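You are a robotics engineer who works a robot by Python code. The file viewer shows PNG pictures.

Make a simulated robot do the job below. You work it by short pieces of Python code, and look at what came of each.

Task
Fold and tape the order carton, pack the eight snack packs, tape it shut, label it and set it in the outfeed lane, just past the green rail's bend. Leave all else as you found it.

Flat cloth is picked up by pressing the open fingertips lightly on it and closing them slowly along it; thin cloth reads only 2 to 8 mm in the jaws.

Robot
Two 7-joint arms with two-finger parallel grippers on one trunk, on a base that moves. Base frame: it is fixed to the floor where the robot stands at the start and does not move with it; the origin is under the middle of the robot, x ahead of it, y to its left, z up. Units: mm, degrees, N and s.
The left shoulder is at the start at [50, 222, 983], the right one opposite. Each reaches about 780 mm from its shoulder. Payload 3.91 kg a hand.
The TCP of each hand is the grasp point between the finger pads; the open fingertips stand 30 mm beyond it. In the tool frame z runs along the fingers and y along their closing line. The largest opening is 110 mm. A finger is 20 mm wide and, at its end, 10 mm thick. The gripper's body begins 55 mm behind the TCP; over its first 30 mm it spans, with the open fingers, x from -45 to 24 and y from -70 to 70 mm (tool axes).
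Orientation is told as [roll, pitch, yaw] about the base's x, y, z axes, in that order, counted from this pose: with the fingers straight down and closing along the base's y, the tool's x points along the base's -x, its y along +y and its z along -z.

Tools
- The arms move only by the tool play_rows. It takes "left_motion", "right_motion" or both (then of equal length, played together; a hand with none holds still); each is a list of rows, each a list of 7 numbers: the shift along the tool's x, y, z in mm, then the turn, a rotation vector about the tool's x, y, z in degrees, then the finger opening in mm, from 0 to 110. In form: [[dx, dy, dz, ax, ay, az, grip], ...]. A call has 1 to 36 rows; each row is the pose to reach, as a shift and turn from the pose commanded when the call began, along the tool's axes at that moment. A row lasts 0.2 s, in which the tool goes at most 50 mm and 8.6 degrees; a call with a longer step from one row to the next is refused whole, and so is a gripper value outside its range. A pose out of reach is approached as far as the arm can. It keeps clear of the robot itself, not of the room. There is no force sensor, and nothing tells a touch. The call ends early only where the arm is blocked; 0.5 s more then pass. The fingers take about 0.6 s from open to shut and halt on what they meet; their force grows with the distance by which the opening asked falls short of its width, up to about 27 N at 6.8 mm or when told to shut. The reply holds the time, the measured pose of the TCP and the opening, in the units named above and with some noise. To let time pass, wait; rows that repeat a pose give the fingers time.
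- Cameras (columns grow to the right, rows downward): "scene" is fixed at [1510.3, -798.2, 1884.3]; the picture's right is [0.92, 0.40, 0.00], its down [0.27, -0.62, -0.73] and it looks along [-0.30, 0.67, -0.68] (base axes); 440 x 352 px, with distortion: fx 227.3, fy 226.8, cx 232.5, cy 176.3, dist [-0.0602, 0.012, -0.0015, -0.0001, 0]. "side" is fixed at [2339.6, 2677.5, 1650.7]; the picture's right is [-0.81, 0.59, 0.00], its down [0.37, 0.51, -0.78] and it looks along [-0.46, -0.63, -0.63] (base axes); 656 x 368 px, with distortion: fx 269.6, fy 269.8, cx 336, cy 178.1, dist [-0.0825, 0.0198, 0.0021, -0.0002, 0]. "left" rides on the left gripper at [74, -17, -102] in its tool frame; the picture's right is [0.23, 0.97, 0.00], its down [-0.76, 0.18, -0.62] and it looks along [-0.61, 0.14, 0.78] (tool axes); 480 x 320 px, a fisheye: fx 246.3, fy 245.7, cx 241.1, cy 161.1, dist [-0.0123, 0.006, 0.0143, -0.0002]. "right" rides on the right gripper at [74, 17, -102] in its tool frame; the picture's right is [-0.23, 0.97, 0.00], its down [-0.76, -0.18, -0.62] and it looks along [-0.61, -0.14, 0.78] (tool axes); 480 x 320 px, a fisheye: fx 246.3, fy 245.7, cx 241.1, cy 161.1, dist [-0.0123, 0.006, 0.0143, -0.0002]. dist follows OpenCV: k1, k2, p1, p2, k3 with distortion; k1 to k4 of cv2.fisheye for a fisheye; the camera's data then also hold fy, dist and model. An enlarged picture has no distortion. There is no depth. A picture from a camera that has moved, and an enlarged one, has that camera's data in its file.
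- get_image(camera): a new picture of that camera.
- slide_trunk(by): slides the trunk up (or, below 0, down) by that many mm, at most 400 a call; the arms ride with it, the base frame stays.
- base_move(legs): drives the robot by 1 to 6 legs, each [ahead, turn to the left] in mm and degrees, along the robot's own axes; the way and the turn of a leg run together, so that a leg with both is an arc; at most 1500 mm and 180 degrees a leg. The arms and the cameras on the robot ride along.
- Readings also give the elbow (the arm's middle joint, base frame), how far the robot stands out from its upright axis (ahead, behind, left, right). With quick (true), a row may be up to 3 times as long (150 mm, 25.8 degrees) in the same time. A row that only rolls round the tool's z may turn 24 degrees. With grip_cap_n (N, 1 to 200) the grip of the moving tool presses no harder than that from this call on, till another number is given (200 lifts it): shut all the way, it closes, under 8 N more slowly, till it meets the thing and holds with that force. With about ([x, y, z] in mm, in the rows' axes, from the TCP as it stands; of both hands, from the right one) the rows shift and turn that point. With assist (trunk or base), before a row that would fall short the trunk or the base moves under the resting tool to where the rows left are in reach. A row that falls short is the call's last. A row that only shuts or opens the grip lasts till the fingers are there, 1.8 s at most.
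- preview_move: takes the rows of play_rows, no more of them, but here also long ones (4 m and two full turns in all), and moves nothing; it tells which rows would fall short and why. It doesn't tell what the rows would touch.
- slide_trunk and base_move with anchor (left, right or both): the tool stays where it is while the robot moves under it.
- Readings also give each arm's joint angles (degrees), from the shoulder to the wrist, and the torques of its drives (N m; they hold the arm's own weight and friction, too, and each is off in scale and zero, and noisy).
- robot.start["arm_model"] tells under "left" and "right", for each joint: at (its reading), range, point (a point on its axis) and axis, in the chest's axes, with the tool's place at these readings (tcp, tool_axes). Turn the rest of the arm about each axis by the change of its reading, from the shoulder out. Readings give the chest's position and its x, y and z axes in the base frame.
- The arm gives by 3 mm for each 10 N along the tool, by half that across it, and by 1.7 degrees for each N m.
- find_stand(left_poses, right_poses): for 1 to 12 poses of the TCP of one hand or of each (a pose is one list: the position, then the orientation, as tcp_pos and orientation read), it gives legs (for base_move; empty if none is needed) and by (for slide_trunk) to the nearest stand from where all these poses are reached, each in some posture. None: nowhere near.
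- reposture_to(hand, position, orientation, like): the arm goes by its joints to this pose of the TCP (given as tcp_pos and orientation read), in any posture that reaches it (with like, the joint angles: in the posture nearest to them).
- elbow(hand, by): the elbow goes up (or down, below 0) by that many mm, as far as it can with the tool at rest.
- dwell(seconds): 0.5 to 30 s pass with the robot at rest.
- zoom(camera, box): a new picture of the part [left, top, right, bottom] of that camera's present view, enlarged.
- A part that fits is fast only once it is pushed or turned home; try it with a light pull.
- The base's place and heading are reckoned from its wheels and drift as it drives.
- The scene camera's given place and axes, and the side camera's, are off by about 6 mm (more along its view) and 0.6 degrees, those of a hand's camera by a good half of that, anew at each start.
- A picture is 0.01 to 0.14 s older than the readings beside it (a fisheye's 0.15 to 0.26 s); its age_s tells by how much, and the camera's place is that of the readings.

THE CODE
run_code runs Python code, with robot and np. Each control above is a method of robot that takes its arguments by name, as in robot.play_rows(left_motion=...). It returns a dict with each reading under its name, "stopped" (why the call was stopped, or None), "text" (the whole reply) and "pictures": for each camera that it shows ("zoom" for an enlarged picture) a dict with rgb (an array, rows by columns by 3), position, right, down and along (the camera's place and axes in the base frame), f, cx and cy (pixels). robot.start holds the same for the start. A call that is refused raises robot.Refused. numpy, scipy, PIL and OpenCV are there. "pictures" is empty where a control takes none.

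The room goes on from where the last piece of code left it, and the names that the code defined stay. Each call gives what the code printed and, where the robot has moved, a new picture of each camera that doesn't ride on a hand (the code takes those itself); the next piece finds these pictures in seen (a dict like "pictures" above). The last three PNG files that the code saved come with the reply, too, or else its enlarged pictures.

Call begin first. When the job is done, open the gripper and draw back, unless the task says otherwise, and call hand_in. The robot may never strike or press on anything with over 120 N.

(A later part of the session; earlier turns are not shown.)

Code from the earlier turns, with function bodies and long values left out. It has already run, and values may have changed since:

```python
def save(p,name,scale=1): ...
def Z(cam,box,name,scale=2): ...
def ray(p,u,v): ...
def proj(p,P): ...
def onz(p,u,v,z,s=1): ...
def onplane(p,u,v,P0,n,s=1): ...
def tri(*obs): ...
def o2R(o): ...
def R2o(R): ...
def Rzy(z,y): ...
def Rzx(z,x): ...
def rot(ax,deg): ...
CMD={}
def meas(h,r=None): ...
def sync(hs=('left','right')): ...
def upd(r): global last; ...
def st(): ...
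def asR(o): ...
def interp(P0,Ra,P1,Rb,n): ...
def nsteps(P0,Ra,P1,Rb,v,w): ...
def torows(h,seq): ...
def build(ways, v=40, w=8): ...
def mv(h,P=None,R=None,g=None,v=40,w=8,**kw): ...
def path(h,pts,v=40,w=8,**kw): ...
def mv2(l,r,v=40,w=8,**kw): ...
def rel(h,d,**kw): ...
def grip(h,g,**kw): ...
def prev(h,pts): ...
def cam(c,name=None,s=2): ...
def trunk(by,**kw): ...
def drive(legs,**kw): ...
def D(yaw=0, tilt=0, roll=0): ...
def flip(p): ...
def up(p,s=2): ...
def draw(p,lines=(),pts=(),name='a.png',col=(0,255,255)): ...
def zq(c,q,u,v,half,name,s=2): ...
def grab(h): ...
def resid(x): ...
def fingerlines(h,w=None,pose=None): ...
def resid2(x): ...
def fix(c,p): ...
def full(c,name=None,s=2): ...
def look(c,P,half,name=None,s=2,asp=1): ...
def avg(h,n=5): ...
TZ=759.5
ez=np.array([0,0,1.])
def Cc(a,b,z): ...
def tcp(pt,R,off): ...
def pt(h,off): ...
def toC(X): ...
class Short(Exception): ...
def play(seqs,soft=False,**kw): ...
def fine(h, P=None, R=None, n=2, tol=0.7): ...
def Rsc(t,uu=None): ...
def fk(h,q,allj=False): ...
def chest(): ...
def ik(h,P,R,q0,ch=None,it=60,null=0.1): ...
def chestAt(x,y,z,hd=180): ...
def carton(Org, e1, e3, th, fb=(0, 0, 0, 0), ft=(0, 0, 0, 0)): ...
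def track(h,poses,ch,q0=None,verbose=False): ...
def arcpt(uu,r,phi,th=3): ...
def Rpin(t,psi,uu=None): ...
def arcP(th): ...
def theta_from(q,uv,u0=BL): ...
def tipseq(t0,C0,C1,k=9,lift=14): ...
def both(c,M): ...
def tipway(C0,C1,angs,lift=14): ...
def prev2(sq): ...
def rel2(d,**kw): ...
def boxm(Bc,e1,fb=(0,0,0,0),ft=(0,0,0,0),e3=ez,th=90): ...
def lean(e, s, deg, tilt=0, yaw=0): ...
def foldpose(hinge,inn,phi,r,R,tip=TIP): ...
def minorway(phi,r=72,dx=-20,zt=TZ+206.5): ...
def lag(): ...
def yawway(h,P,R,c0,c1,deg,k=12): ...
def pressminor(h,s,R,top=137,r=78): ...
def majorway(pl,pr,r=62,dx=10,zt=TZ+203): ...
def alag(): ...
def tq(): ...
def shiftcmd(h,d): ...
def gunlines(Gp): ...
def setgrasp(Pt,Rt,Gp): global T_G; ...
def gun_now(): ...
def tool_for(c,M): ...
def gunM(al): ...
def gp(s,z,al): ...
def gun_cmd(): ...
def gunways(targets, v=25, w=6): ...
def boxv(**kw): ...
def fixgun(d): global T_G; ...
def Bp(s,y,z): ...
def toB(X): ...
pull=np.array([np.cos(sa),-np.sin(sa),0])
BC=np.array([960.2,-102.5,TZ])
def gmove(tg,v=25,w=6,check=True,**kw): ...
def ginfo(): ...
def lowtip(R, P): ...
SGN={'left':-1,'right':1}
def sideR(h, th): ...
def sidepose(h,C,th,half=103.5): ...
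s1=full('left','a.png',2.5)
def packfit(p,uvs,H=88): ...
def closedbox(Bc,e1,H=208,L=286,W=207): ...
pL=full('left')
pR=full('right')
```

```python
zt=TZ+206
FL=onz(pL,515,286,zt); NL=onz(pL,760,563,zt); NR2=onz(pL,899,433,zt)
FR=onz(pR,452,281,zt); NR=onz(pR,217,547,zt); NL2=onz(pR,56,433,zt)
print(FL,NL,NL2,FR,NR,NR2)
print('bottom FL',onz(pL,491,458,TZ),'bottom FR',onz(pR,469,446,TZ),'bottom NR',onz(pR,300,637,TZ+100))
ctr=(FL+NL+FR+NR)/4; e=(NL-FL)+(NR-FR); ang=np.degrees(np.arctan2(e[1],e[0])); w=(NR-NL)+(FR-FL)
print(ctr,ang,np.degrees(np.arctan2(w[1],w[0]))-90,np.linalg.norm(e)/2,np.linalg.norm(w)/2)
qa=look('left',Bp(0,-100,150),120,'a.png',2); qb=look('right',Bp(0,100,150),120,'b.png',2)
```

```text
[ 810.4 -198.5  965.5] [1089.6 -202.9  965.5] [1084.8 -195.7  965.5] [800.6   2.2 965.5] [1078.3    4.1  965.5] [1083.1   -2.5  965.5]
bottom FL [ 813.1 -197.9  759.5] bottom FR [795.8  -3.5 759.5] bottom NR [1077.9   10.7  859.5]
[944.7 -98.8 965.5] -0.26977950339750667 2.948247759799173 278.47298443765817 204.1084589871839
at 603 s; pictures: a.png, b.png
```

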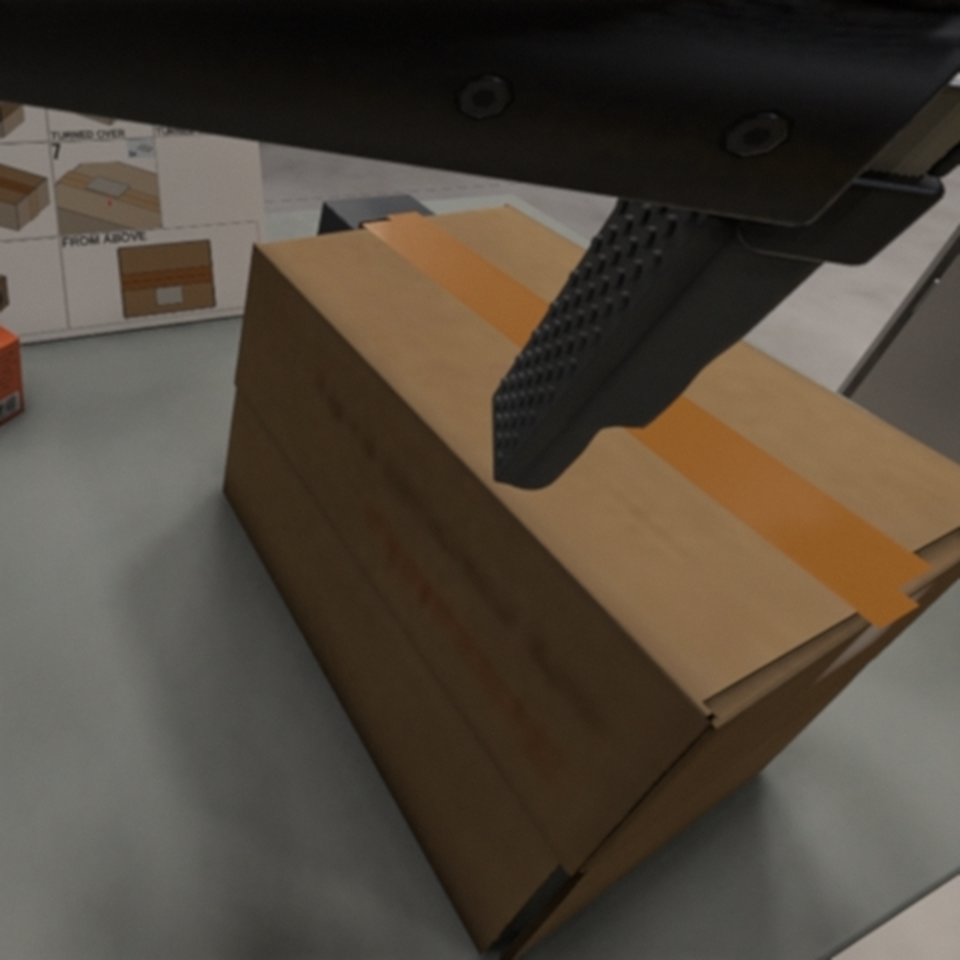

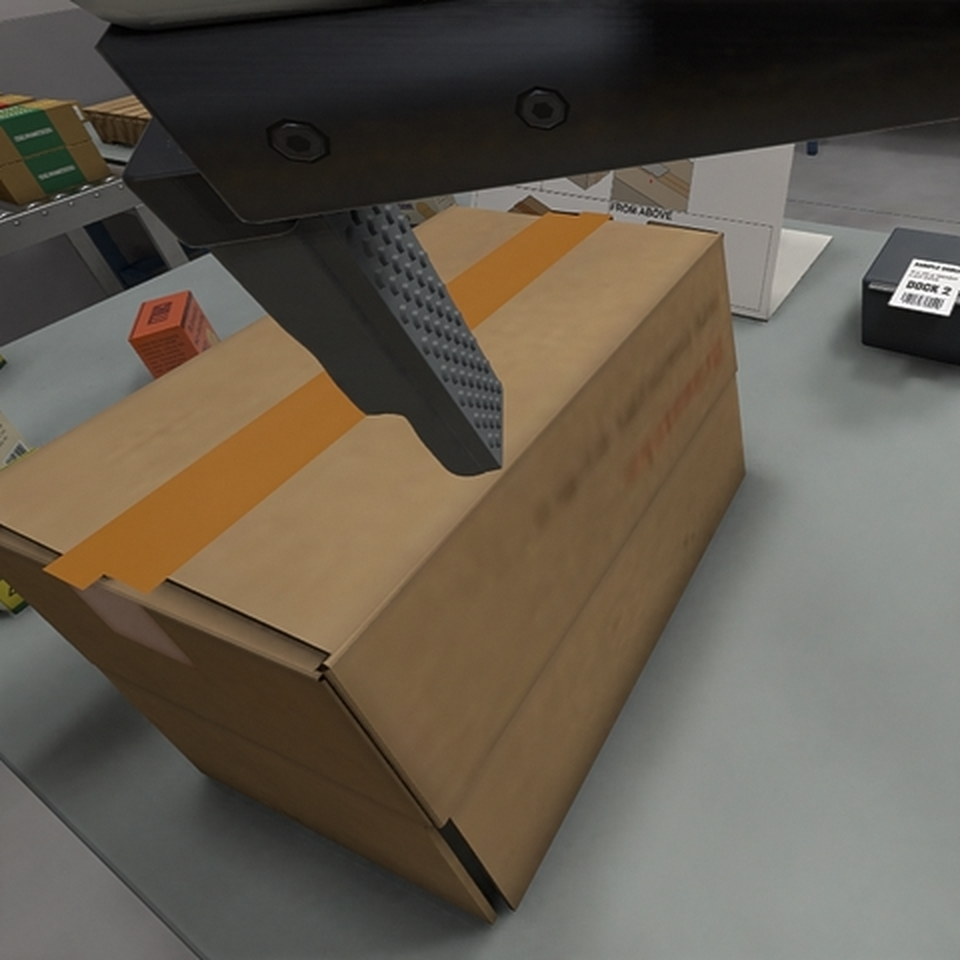

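```python
pa=np.radians(-0.3); pull=np.array([np.cos(pa),np.sin(pa),0]); side=np.cross(ez,pull); BC=np.array([944.7,-98.8,TZ])
def sq_pose(h,C,th,half,sh=0,tl=20):
    t=-tl*np.sin(np.radians(th)); R=sideR(h,th)@rot([0,1,0],t)
    a=np.radians(th+90); lax=pull*np.cos(a)+ez*np.sin(a)   # box long axis, = pull at th=-90
    Pc=C+SGN[h]*(side*(half+10*abs(np.sin(np.radians(t))))-lax*sh)
    return (Pc-R@[0,0,30],R,110)
C0=Bp(0,0,126); C1=Bp(0,0,235); C2=Bp(10,0,84)
seq=[(C0+[0,0,120],-90,160),(C0,-90,150),(C0,-90,100),(C1,-90,100)]+[(C1,t,100) for t in range(-75,91,15)]+[(C2,90,100),(C2,90,140),(C2+[0,0,150],90,160)]
for h in('left','right'):
    w,o=track(h,[sq_pose(h,*s)[:2] for s in seq],chest(),None,verbose=True); print(w)
```

```text
[ 64.  58. -70.  81. 148. -69. -87.] 0.0 16 [1217. -554. 1108.]
[ 42.  46. -52.  69. 133. -73. -95.] 0.0 31 [1219. -513. 1023.]
[ 38.  39. -44.  74. 122. -70. -88.] 0.0 42 [1218. -489.  997.]
[ 42.  43. -36.  86. 120. -74. -70.] 0.0 41 [1211. -504. 1021.]
[ 44.  39. -35.  80. 120. -81. -58.] 0.0 34 [1198. -489. 1017.]
[ 45.  35. -33.  74. 122. -86. -47.] 0.0 29 [1189. -475. 1011.]
[ 43.  33. -31.  70. 124. -89. -35.] 0.0 26 [1188. -463. 1002.]
[ 40.  31. -26.  69. 125. -90. -21.] 0.0 25 [1195. -455.  988.]
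[ 35.  29. -21.  72. 124. -87.  -6.] 0.0 28 [1209. -449.  971.]
[ 30.  28. -16.  78. 121. -83.  11.] 0.0 32 [1228. -447.  956.]
[ 25.  29. -13.  84. 118. -78.  29.] 0.0 37 [1244. -450.  948.]
[ 23.  30. -12.  90. 114. -73.  49.] 0.0 42 [1254. -458.  947.]
[ 24.  33. -14.  93. 110. -72.  68.] 0.0 43 [1254. -468.  955.]
[ 28.  35. -17.  94. 108. -73.  86.] 0.0 42 [1244. -478.  967.]
[ 33.  37. -21.  91. 109. -76. 101.] 0.0 39 [1229. -482.  982.]
[ 38.  37. -26.  86. 112. -80. 113.] 0.0 35 [1212. -483.  996.]
[ 28.  30. -28.  69. 108. -78.  90.] 0.0 37 [1236. -453.  954.]
[ 29.  33. -26.  66. 110. -83.  87.] 0.0 32 [1238. -466.  962.]
[ 35.  43. -22.  83. 117. -85. 108.] 0.0 30 [1232. -509. 1007.]
[ 0.  16.4]
[ 42.  49. -35.  85. 125. -76. -72.] 0.0 39 [1221.  349. 1036.]
[ 32.  39. -33.  73. 118. -77. -87.] 0.0 38 [1230.  313.  985.]
[ 32.  34. -33.  77. 112. -73. -82.] 0.0 42 [1224.  290.  970.]
[ 38.  38. -29.  89. 112. -75. -65.] 0.0 40 [1209.  308.  998.]
[ 41.  35. -30.  83. 115. -81. -54.] 0.0 34 [1196.  298. 1001.]
[ 42.  33. -30.  77. 118. -85. -44.] 0.0 30 [1188.  288.  999.]
[ 41.  31. -28.  74. 121. -87. -32.] 0.0 28 [1188.  278.  992.]
[ 38.  29. -25.  73. 122. -87. -19.] 0.0 28 [1195.  270.  979.]
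[ 33.  28. -20.  76. 122. -84.  -4.] 0.0 31 [1210.  265.  963.]
[ 28.  27. -16.  81. 119. -79.  13.] 0.0 36 [1228.  263.  949.]
[ 24.  27. -13.  87. 116. -74.  31.] 0.0 41 [1245.  266.  942.]
[ 22.  29. -13.  93. 111. -70.  50.] 0.0 45 [1254.  275.  942.]
[ 23.  32. -15.  96. 107. -68.  70.] 0.0 47 [1252.  286.  950.]
[ 27.  34. -18.  96. 105. -70.  88.] 0.0 45 [1241.  296.  963.]
[ 32.  35. -22.  94. 106. -73. 104.] 0.0 42 [1226.  300.  977.]
[ 37.  36. -26.  89. 109. -77. 116.] 0.0 38 [1209.  300.  990.]
[ 27.  29. -28.  73. 106. -75.  92.] 0.0 40 [1237.  271.  948.]
[ 26.  32. -25.  70. 109. -80.  89.] 0.0 35 [1241.  285.  955.]
[ 33.  42. -21.  88. 115. -82. 111.] 0.0 33 [1231.  328.  999.]
[ 0.  28.1]
at 603 s; pictures: none, as the robot has not moved
```

```python
def sqmove(lst,v=30,w=8,**kw):
    return play(build([{h:sq_pose(h,*s) for h in('left','right')} for s in lst],v,w),**kw)
sqmove([(C0+[0,0,150],-90,150,5)]); st()
sqmove([(C0+[0,0,40],-90,130,5),(C0,-90,118,5)],v=20); upd(robot.dwell(seconds=.5)); st(); print(lag())
full('left','a.png'); full('right','b.png'); look('scene',Bp(0,-100,100),70,'c.png',2,asp=1.25)
```

```text
left [ 950.  -279.6 1045.2] [  0.7 -70.1  89.1] w 110.1 q [ 83.4  60.9 -93.4  85.9 159.8 -63.5 -91. ] elb [1214.2 -562.  1160.7]
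right [ 940.6   81.6 1046.5] [ -1.2 -70.  -89.2] w 109.5 q [ 47.4  49.2 -38.1  87.  126.2 -74.3 -68.9] elb [1209.2  350.7 1051.9]
t 605.4 base [1428.4, -87.3, -179.5] chest [1422.4, -86.7, 1177.0] trunk [-419.0, 64.0] out [551.0, 293.0, 533.0, 511.0]
left [ 947.9 -249.6  894.7] [  0.4 -70.1  89.5] w 110.1 q [ 50.4  48.3 -69.3  73.8 143.6 -62.7 -99. ] elb [1208.4 -518.6 1051.6]
right [940.5  48.8 895.2] [ -0.9 -70.  -89.5] w 109.5 q [ 35.9  38.7 -41.4  74.7 120.3 -69.7 -86.9] elb [1214.9  310.3  991. ]
t 608.1 base [1428.4, -87.3, -179.5] chest [1420.9, -86.8, 1179.1] trunk [-419.0, 64.0] out [551.0, 293.0, 499.0, 470.0]
{'left': array([-1. , -1.2, -1.1]), 'right': array([ 0. , -2. , -0.6])}
at 608 s; pictures: scene, side, a.png, b.png, c.png
```

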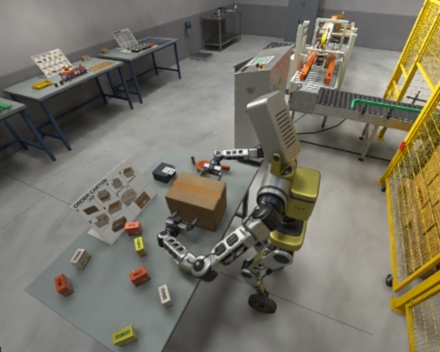

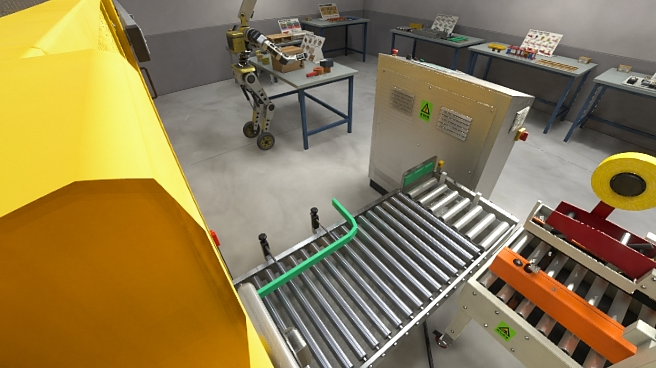

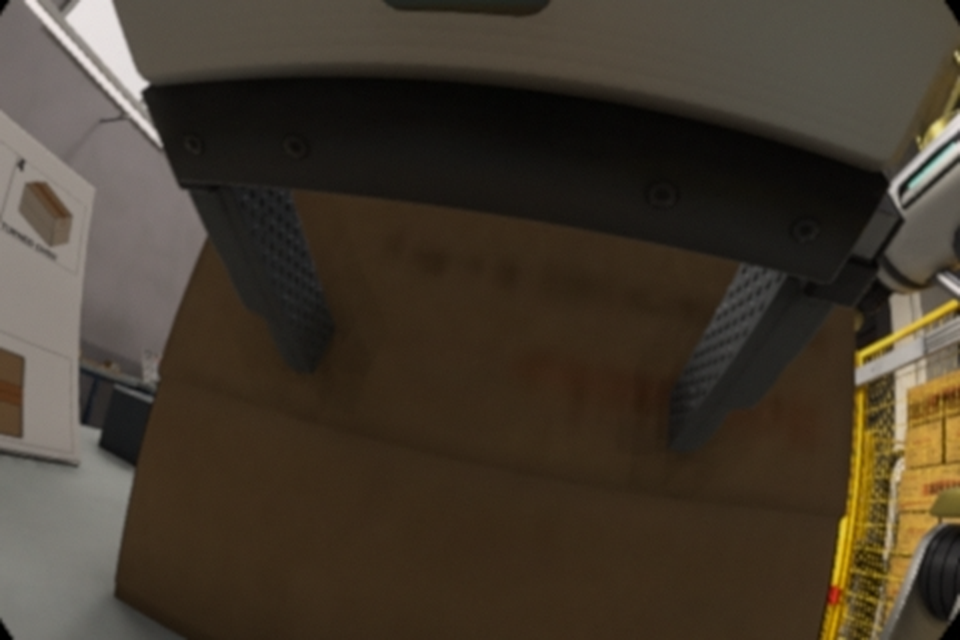

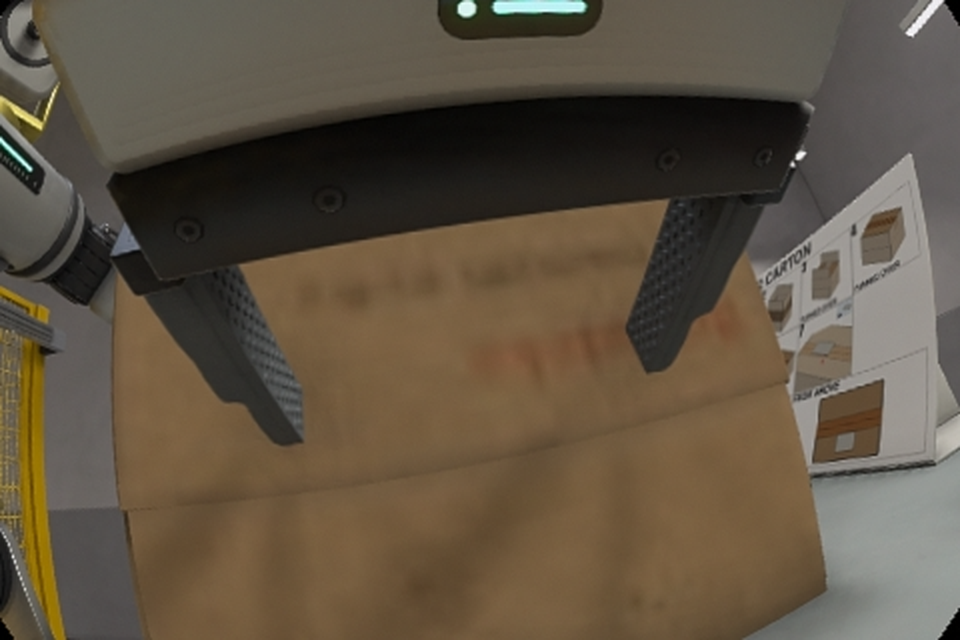

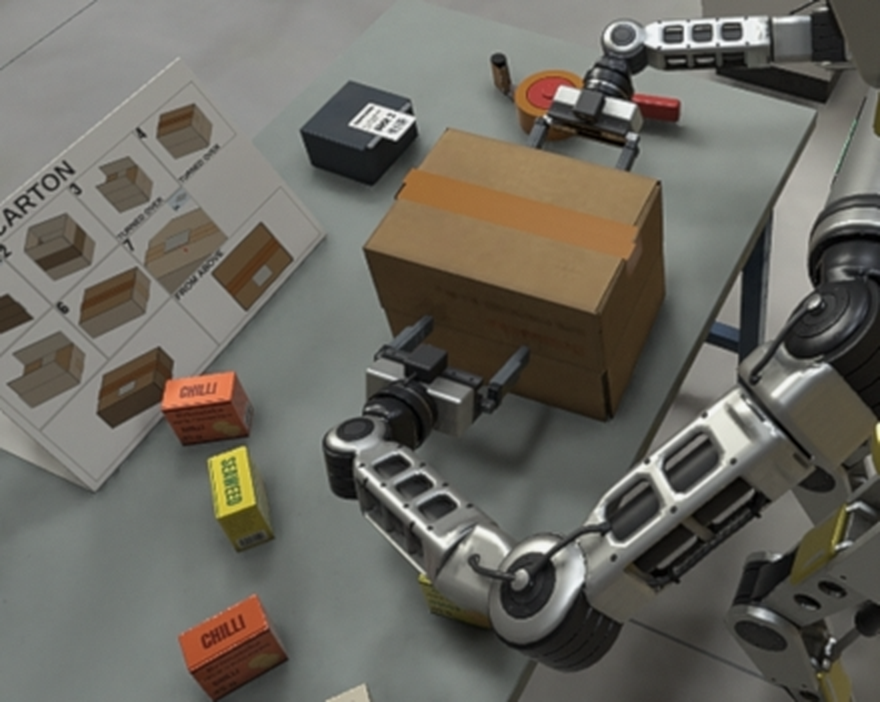

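```python
def gap():
    o=[]
    for h in('left','right'):
        P,R=meas(h); cs=[toB(P+R@[x,y,30]) for x in(-10,10) for y in(-60,60)]
        o.append(min(abs(c[1]) for c in cs))
    return np.round(o,1),round(sum(o),1)
for half in (107,104,101,99):
    sqmove([(C0,-90,half,5)],v=5); upd(robot.dwell(seconds=.5)); print(half,gap(),lag(),alag())
```

```text
107 (array([107.8, 105.5]), np.float64(213.3)) {'left': array([-1.3, -1. , -1.3]), 'right': array([-1. , -1.4,  1.2])} {'left': array([0.1, 0.2, 0.2]), 'right': array([-0. ,  0.3, -0. ])}
104 (array([103.2, 104.3]), np.float64(207.5)) {'left': array([0.3, 0.1, 0.1]), 'right': array([-1. ,  0.4,  0. ])} {'left': array([0. , 0.2, 0.7]), 'right': array([-0. ,  0.3,  0. ])}
101 (array([102.8, 102.9]), np.float64(205.7)) {'left': array([ 0.1, -2.3,  0. ]), 'right': array([0.1, 2.6, 1.1])} {'left': array([-0.1,  0.3,  0.5]), 'right': array([0.1, 0.2, 0.6])}
note: left off by [-0.4 -4.1  0. ]
note: right off by [-1.1  6.  -0.3]
99 (array([102.5, 104.2]), np.float64(206.7)) {'left': array([-0.4, -4.1,  0. ]), 'right': array([-1.1,  6. , -0.2])} {'left': array([-0.2,  0.3,  0.5]), 'right': array([0.1, 0.2, 0.7])}
at 613 s; pictures: scene, side
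```

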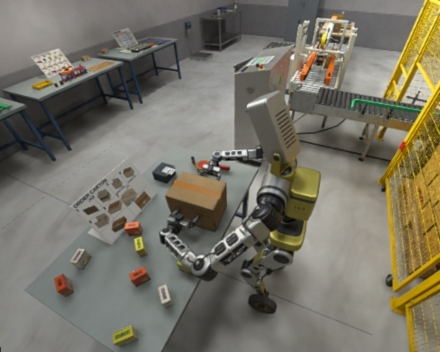

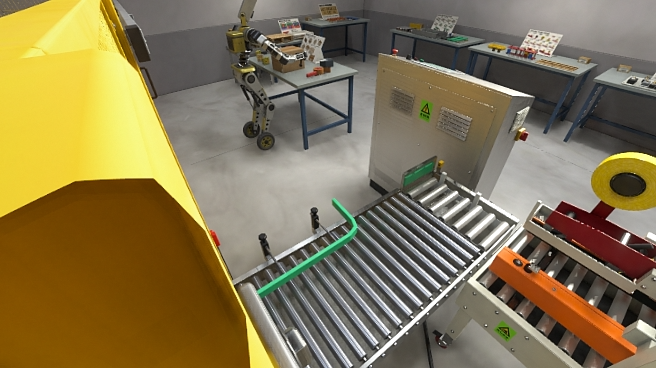

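```python
sqmove([(C0+[0,0,25],-90,99,5)],v=8); print(gap())
sqmove([(C0+[0,0,50],-90,99,0)],v=6); print(gap(),lag(),alag())
sqmove([(C1,-90,99,0)],v=15); upd(robot.dwell(seconds=.5)); print(gap(),lag())
full('left','a.png'); full('right','b.png'); look('scene',Bp(0,-20,200),55,'c.png',2,asp=1.25)
```

```text
note: left off by [-1.4 -4.  -2. ]
note: right off by [-0.9  5.  -0.7]
(array([102.8, 103.6]), np.float64(206.4))
note: right off by [-2.8  6.2 -0.5]
(array([100.7, 104.4]), np.float64(205.1)) {'left': array([ 1.6, -2.5, -2.6]), 'right': array([-2.8,  6.2, -0.5])} {'left': array([-0.3,  0.1, -0.7]), 'right': array([ 0.2,  0.1, -0.8])}
note: left off by [ 3.1 -5.  -1.4]
note: right off by [-1.6  4.4 -0.3]
(array([103.7, 102.5]), np.float64(206.2)) {'left': array([ 2.9, -5.2, -1.3]), 'right': array([-1.7,  4.2, -0.1])}
at 618 s; pictures: scene, side, a.png, b.png, c.png
```

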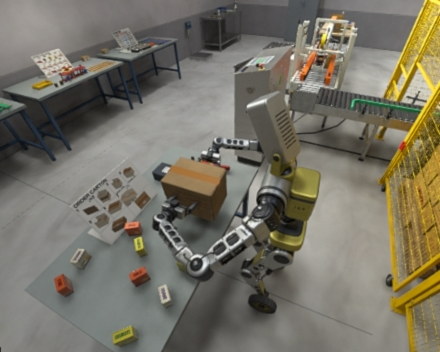

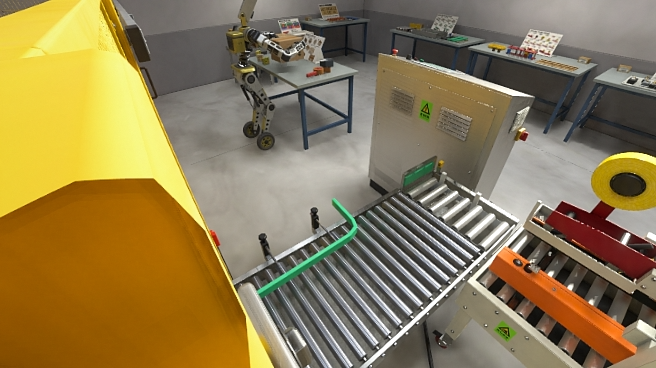

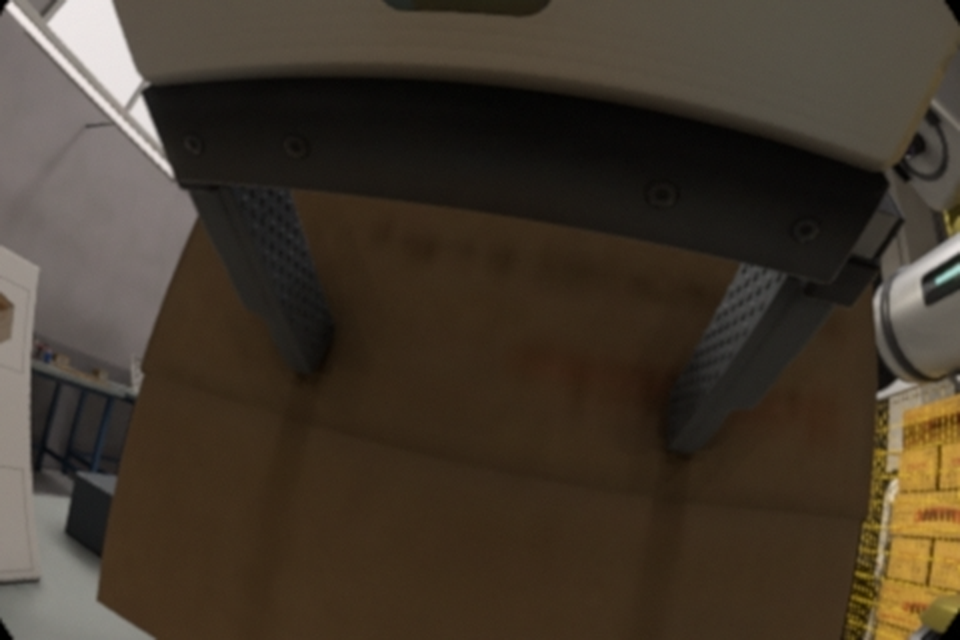

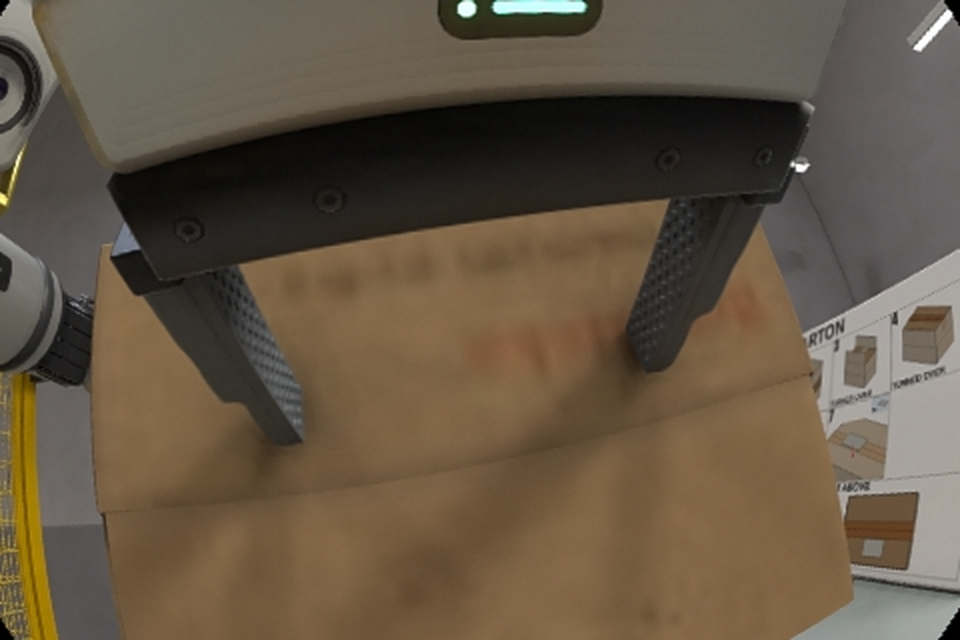

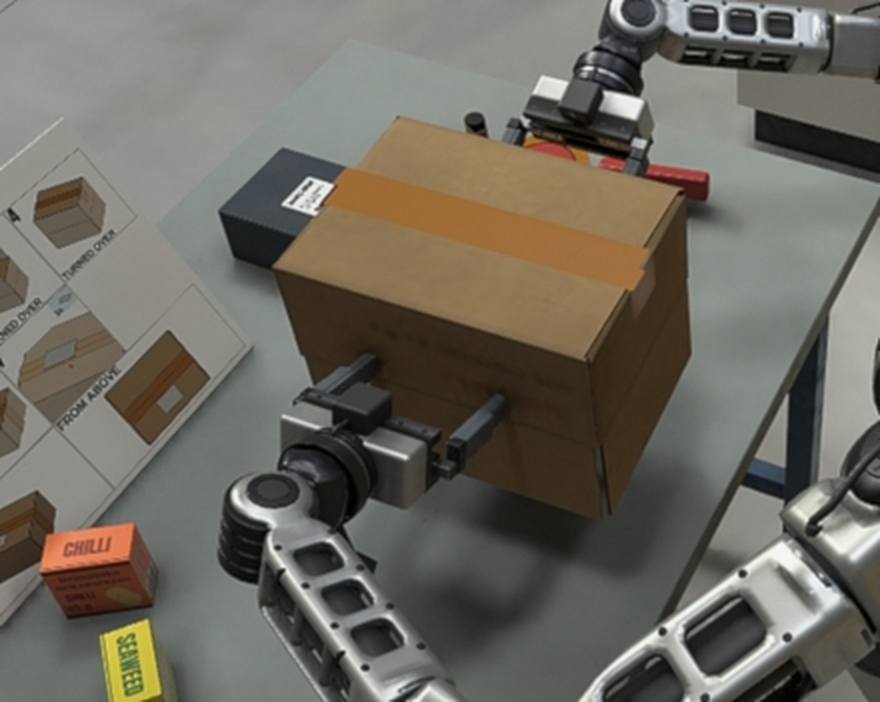

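```python
def roll(t0,t1,C=C1,half=98.5,sh=0):
    n=int(abs(t1-t0)/5); ths=np.linspace(t0,t1,n+1)[1:]
    return play({h:[sq_pose(h,C,t,half,sh) for t in ths] for h in('left','right')})
roll(-90,-45); print(gap(),lag())
roll(-45,0); upd(robot.dwell(seconds=.5)); print(gap(),lag())
full('left','a.png'); look('side',Bp(0,-20,200),28,'b.png',1.5,asp=1.7); look('scene',Bp(0,-20,200),55,'c.png',2,asp=1.25)
```

```text
note: right off by [-3.3  5.5 -1.8]
(array([101.4, 103.4]), np.float64(204.8)) {'left': array([ 0.9, -3.7,  0.2]), 'right': array([-3.3,  5.5, -1.8])}
note: left off by [-0.1 -4.2 -1. ]
note: right off by [-2.5  5.4 -1. ]
(array([101.5, 102.8]), np.float64(204.3)) {'left': array([-0. , -4.1, -1.1]), 'right': array([-2.5,  5.5, -1. ])}
at 623 s; pictures: scene, side, a.png, b.png, c.png
```

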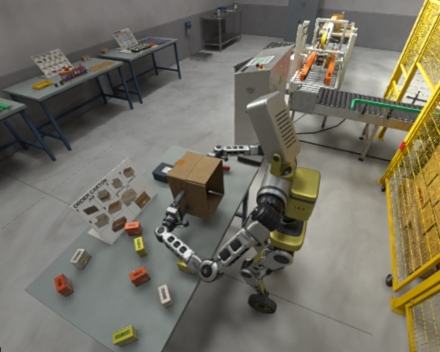

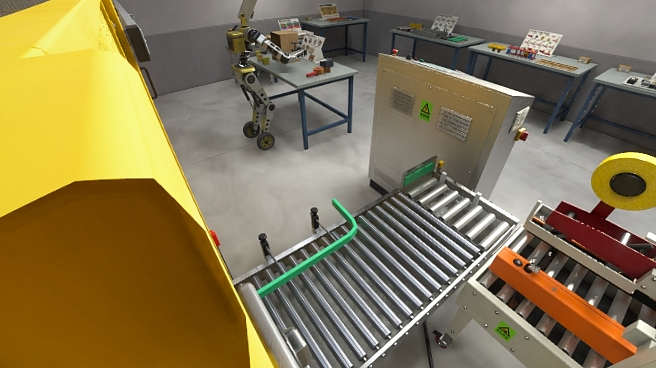

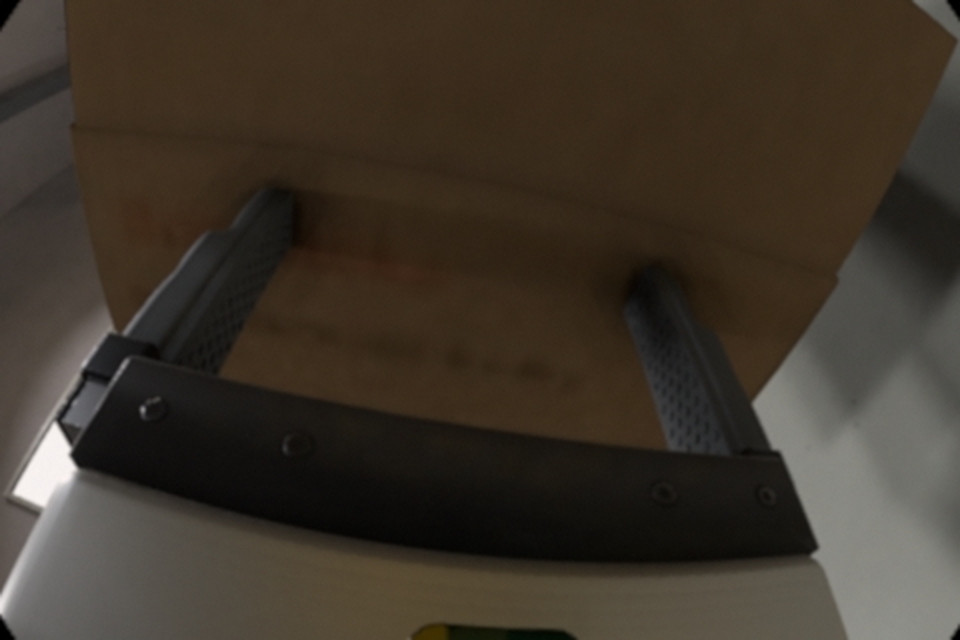

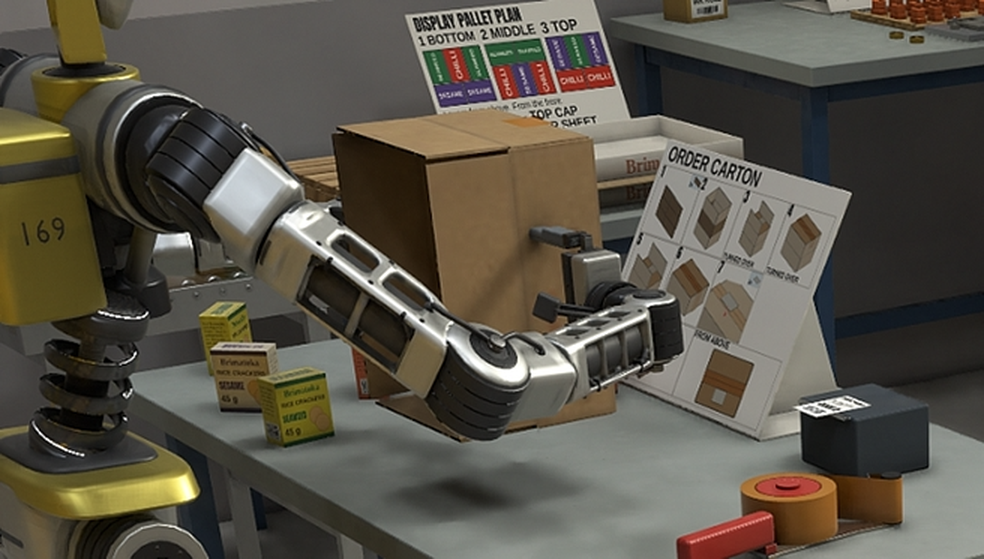

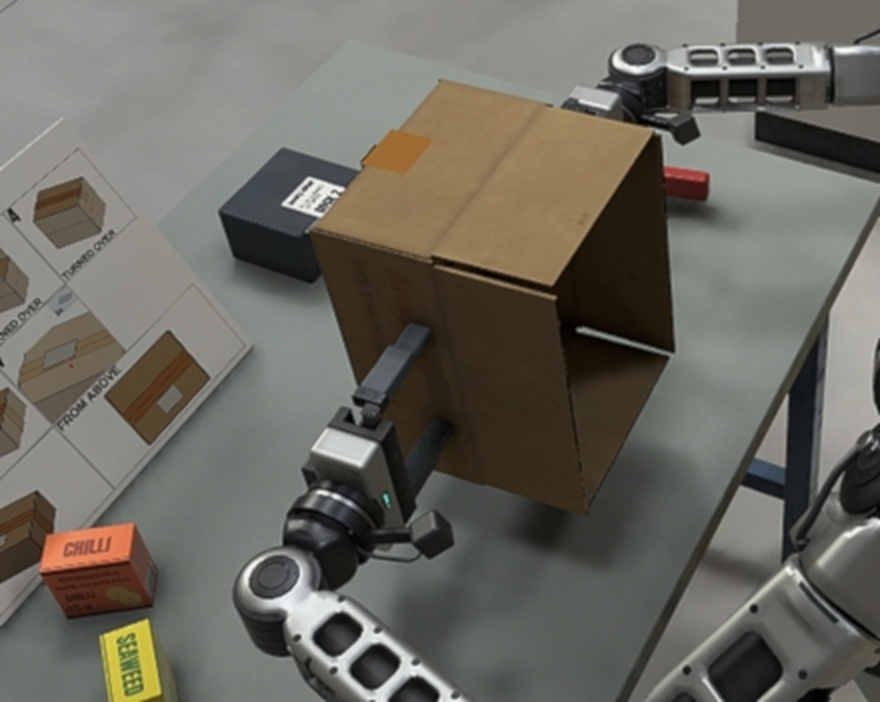

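```python
roll(0,45); print(gap(),lag())
roll(45,90); print(gap(),lag())
C2=Bp(28,0,83)
sqmove([(C2+[0,0,70],90,98.5,0),(C2+[0,0,20],90,98.5,0)],v=20); upd(robot.dwell(seconds=.5)); print(gap(),lag()); st()
full('left','a.png'); look('side',Bp(0,-20,100),28,'b.png',1.5,asp=1.7); look('scene',Bp(0,-120,100),55,'c.png',2,asp=1.25)
```

```text
note: left off by [-2.3 -4.2  0.7]
note: right off by [-1.   6.3 -2.5]
(array([102., 104.]), np.float64(206.0)) {'left': array([-2.3, -4.2,  0.7]), 'right': array([-1. ,  6.3, -2.5])}
note: left off by [-2.1 -5.2 -0.8]
note: right off by [-0.2  5.2 -0.7]
(array([102.7, 102.9]), np.float64(205.6)) {'left': array([-2.1, -5.2, -0.8]), 'right': array([-0.2,  5.2, -0.7])}
note: left off by [-3.3 -4.  -0.8]
note: right off by [-0.7  5.1  0.5]
(array([102. , 102.8]), np.float64(204.8)) {'left': array([-3.2, -4.3, -1. ]), 'right': array([-0.2,  4.8, -0.4])}
left [ 968.8 -233.4  871.8] [  0.3  69.7 -89.2] w 110.1 q [ 45.4  48.7 -67.6  78.2 141.3 -58.4  81.1] elb [1218.9 -520.2 1034.1]
right [973.2  36.  872.4] [ 0.2 69.5 90.4] w 109.9 q [ 45.9  48.3 -69.3  81.4 140.3 -54.8  82.8] elb [1213.6  345.3 1034.7]
t 630.0 base [1428.4, -87.3, -179.5] chest [1421.8, -87.2, 1176.5] trunk [-419.0, 64.0] out [524.0, 293.0, 502.0, 501.0]
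at 630 s; pictures: scene, side, a.png, b.png, c.png
```

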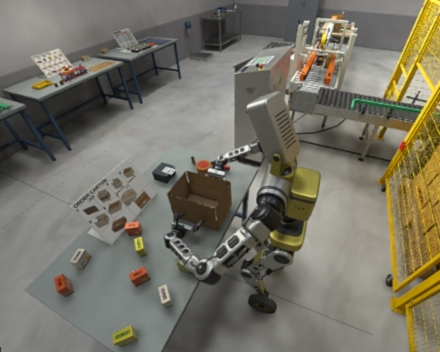

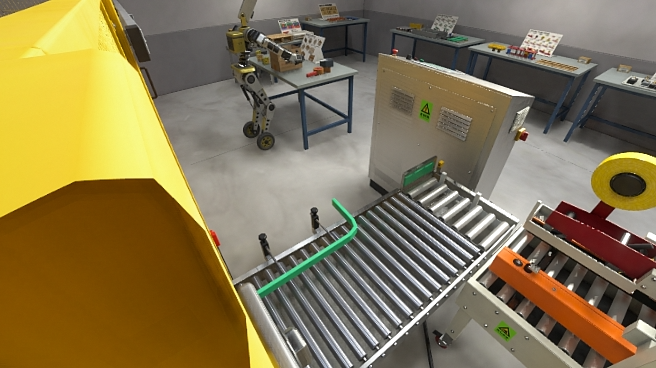

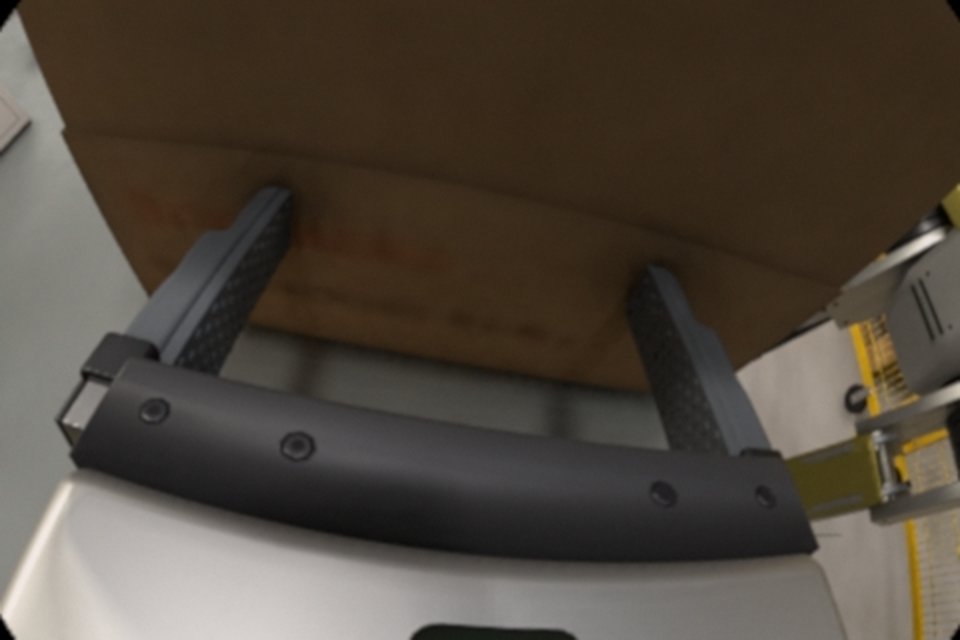

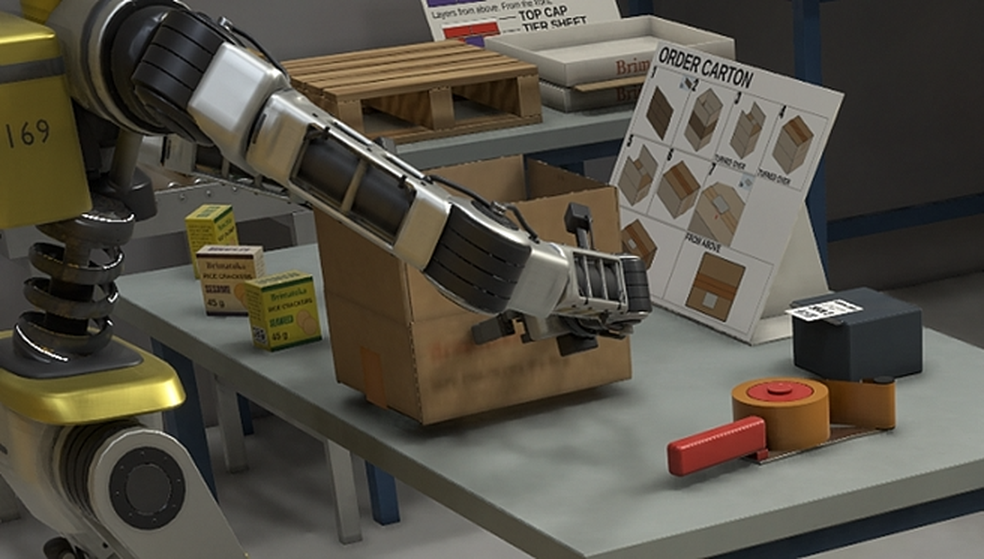

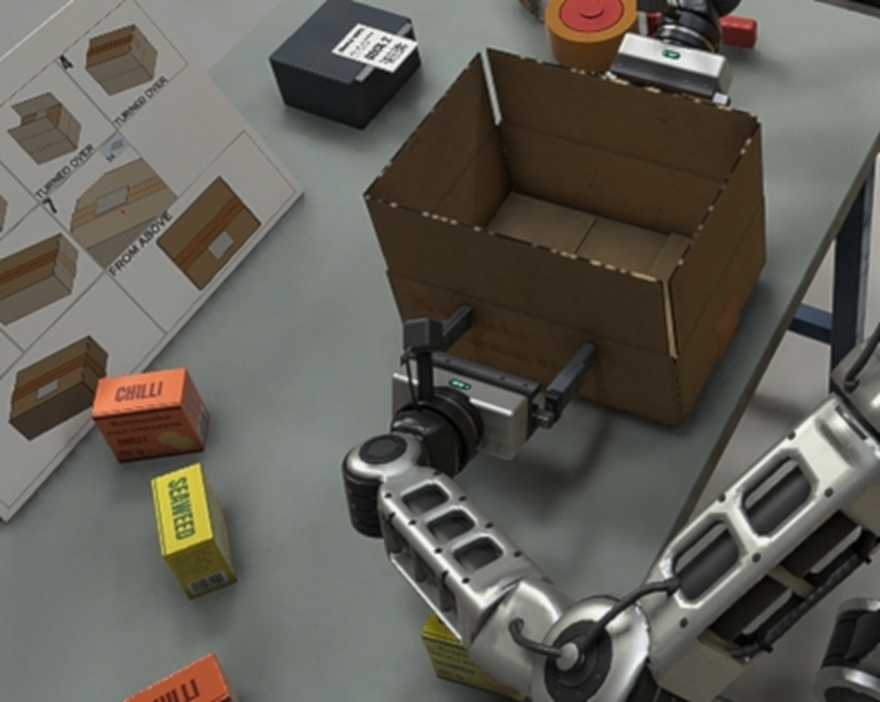

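```python
sqmove([(C2+[0,0,5],90,98.5,0)],v=6); print(lag())
sqmove([(C2+[0,0,0],90,98.5,0)],v=3); upd(robot.dwell(seconds=.5)); print(lag(),alag())
sqmove([(C2,90,106,0)],v=3); sqmove([(C2,90,125,0)],v=10)
sqmove([(C2+[0,0,200],90,150,0)],v=30); st()
look('scene',Bp(20,-60,100),55,'c.png',2,asp=1.25)
for h,P,R in(('left',[1000,-300,1120],D(-30,5)),('right',[1000,110,1120],D(30,5))):
    print(h,track(h,interp(*CMD[h],np.array(P,float),R,14),chest(),None,verbose=False)[0])
```

```text
note: left off by [-2.  -6.1 -0.3]
note: right off by [ 0.9  4.5 -1.3]
{'left': array([-2. , -6.1, -0.3]), 'right': array([ 0.9,  4.5, -1.3])}
note: left off by [-2.3 -5.5  2.3]
note: right off by [-0.2  5.5  1.9]
{'left': array([-2.3, -5.5,  2.2]), 'right': array([-0.2,  5.5,  1.7])} {'left': array([0.1, 0.3, 0.8]), 'right': array([0.2, 0.1, 0.8])}
left [ 970.3 -280.3 1052.4] [  0.2  70.1 -90. ] w 110.1 q [ 60.7  62.5 -61.4  92.2 144.  -67.2 102. ] elb [1239.7 -566.1 1107.9]
right [ 971.6   81.8 1053.6] [ 0.  69.6 89.6] w 109.5 q [ 63.9  62.9 -66.   96.1 144.3 -61.5 103.7] elb [1230.1  387.7 1117.1]
t 635.8 base [1428.4, -87.3, -179.5] chest [1422.2, -86.1, 1175.0] trunk [-419.0, 64.0] out [524.0, 293.0, 545.0, 546.0]
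left [ 0.  16.3]
right [ 0.  17.7]
at 636 s; pictures: scene, side, c.png
```

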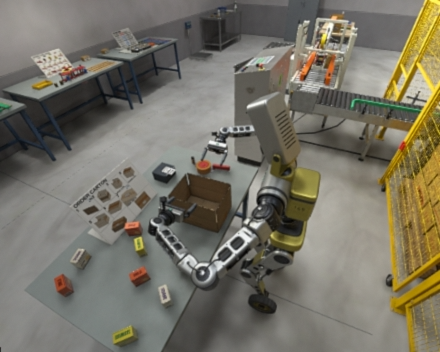

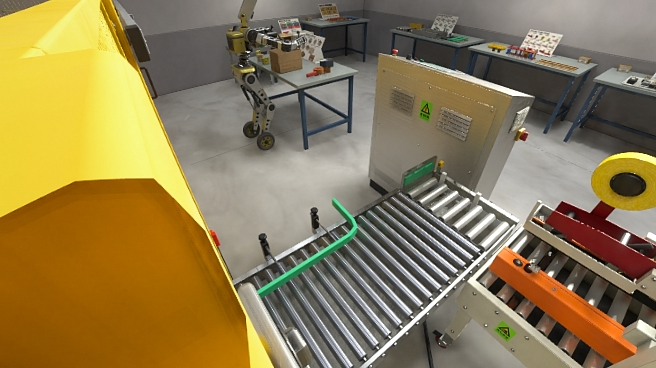

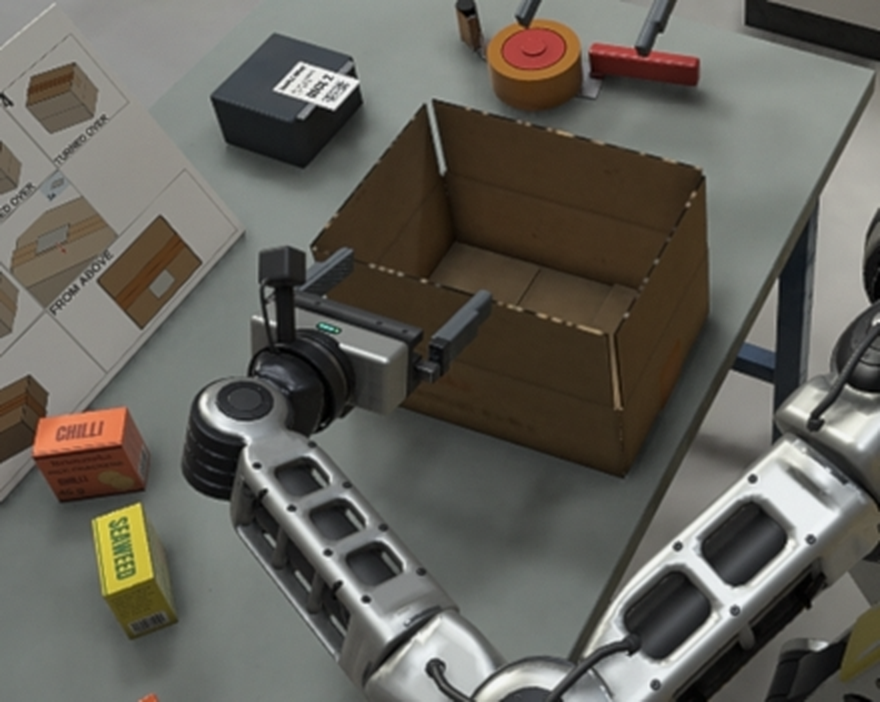

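```python
mv2(([1000,-300,1120],D(-30,5),110),([1000,130,1120],D(30,5),110))
mv('left',[960,-110,1130],D(-10,-20)); upd(robot.dwell(seconds=.5)); st()
pL=full('left','a.png',2.5)
mv('right',[900,150,1080],D(55,55)); upd(robot.dwell(seconds=.5))
pR=full('right','b.png',2)
```

```text
left [ 961.5 -109.3 1130.1] [  0.2  20.1 170. ] w 110.1 q [ 108.4    3.4  -95.7   55.   121.8 -111.6   44.9] elb [1087.7 -307.6 1269. ]
right [ 999.   130.9 1121. ] [   0.1   -5.  -150.1] w 109.5 q [  98.1   52.   -73.9  106.7   99.4 -105.3   27.2] elb [1174.4  356.3 1210.5]
t 641.8 base [1422.1, -87.3, -179.5] chest [1421.5, -87.6, 1175.5] trunk [-419.0, 64.0] out [581.0, 293.0, 293.0, 513.0]
at 644 s; pictures: scene, side, a.png, b.png
```

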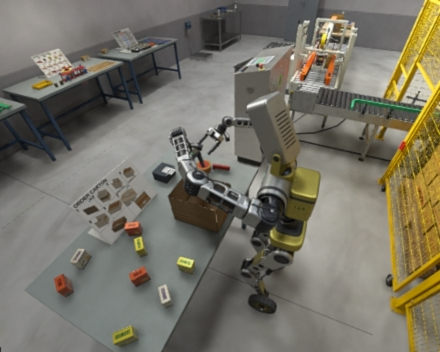

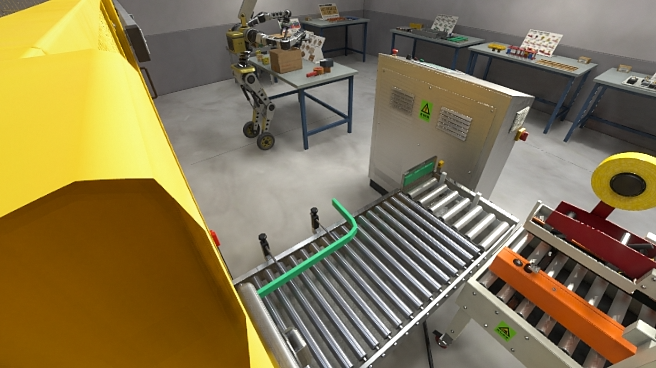

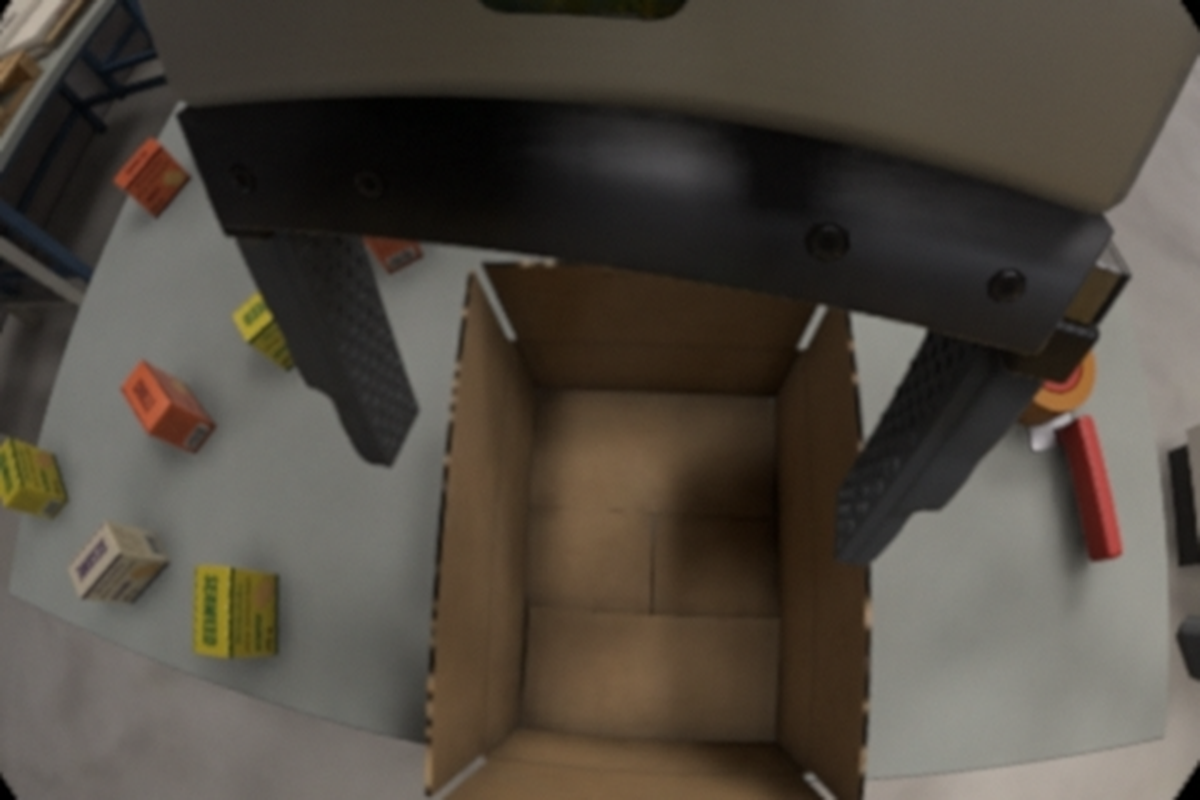

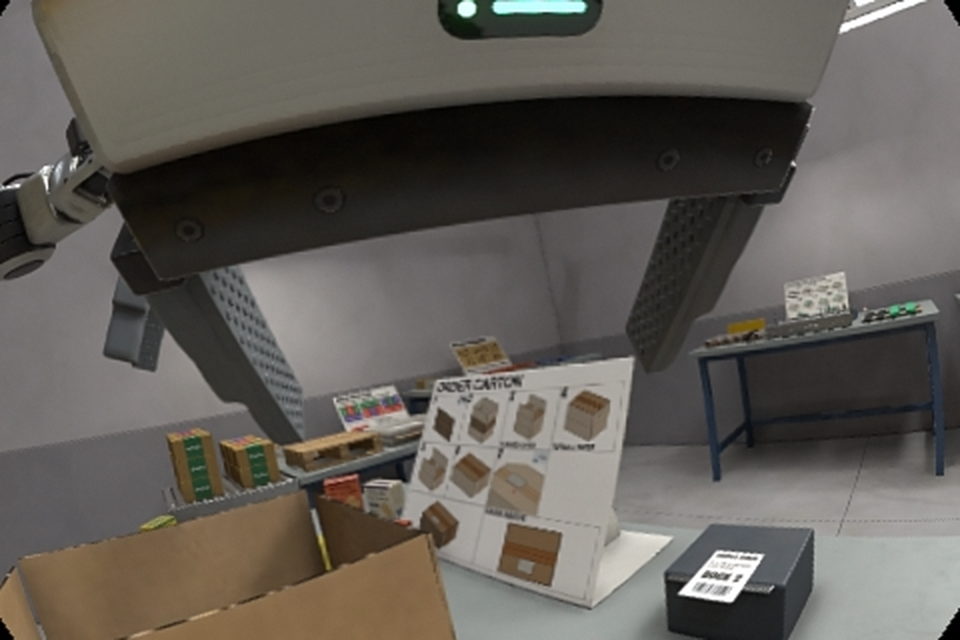

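```python
Pc=onplane(pR,490,480,np.array([560,0,900.]),np.array([1,0,0.]))
look('right',Pc,62,'b.png',2.4)
look('scene',[560,-280,900],45,'c.png',2.4,asp=1.25)
zf=TZ+9
c=[onz(pL,*uv,zf) for uv in[(537,389),(778,396),(778,744),(519,728)]]
print(np.round(c,1)); m=np.mean(c,0); e=c[3]-c[0]+c[2]-c[1]; w=c[1]-c[0]+c[2]-c[3]
print(m,np.degrees(np.arctan2(e[1],e[0])),np.degrees(np.arctan2(w[1],w[0]))-90,np.linalg.norm(e)/2,np.linalg.norm(w)/2)
print('major tips',[np.round(onz(pL,*uv,TZ+207),1) for uv in[(472,275),(428,792),(849,310),(864,790)]])
print('hinge corners',[np.round(onz(pL,*uv,TZ+105),1) for uv in[(514,339),(800,349),(808,777),(483,759)]])
print(onz(pL,655,515,TZ+6),onz(pL,653,615,TZ+6))
```

```text
[[ 830.3 -194.4  768.5]
 [ 833.6    5.5  768.5]
 [1114.3    5.4  768.5]
 [1106.1 -193.1  768.5]]
[971.  -94.2 768.5] 0.11916308077805168 -1.6519828116989004 278.255105823396 199.28575230734933
major tips [array([ 835.6, -196.8,  966.5]), array([1099.5, -197.4,  966.5]), array([854.3,   2.8, 966.5]), array([1092.5,    3.5,  966.5])]
hinge corners [array([ 827.8, -194.7,  864.5]), array([832.7,   1.6, 864.5]), array([1114.4,    4.3,  864.5]), array([1107.8, -196.8,  864.5])]
[932.2 -95.2 765.5] [1010.5  -94.6  765.5]
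at 644 s; pictures: b.png, c.png
```

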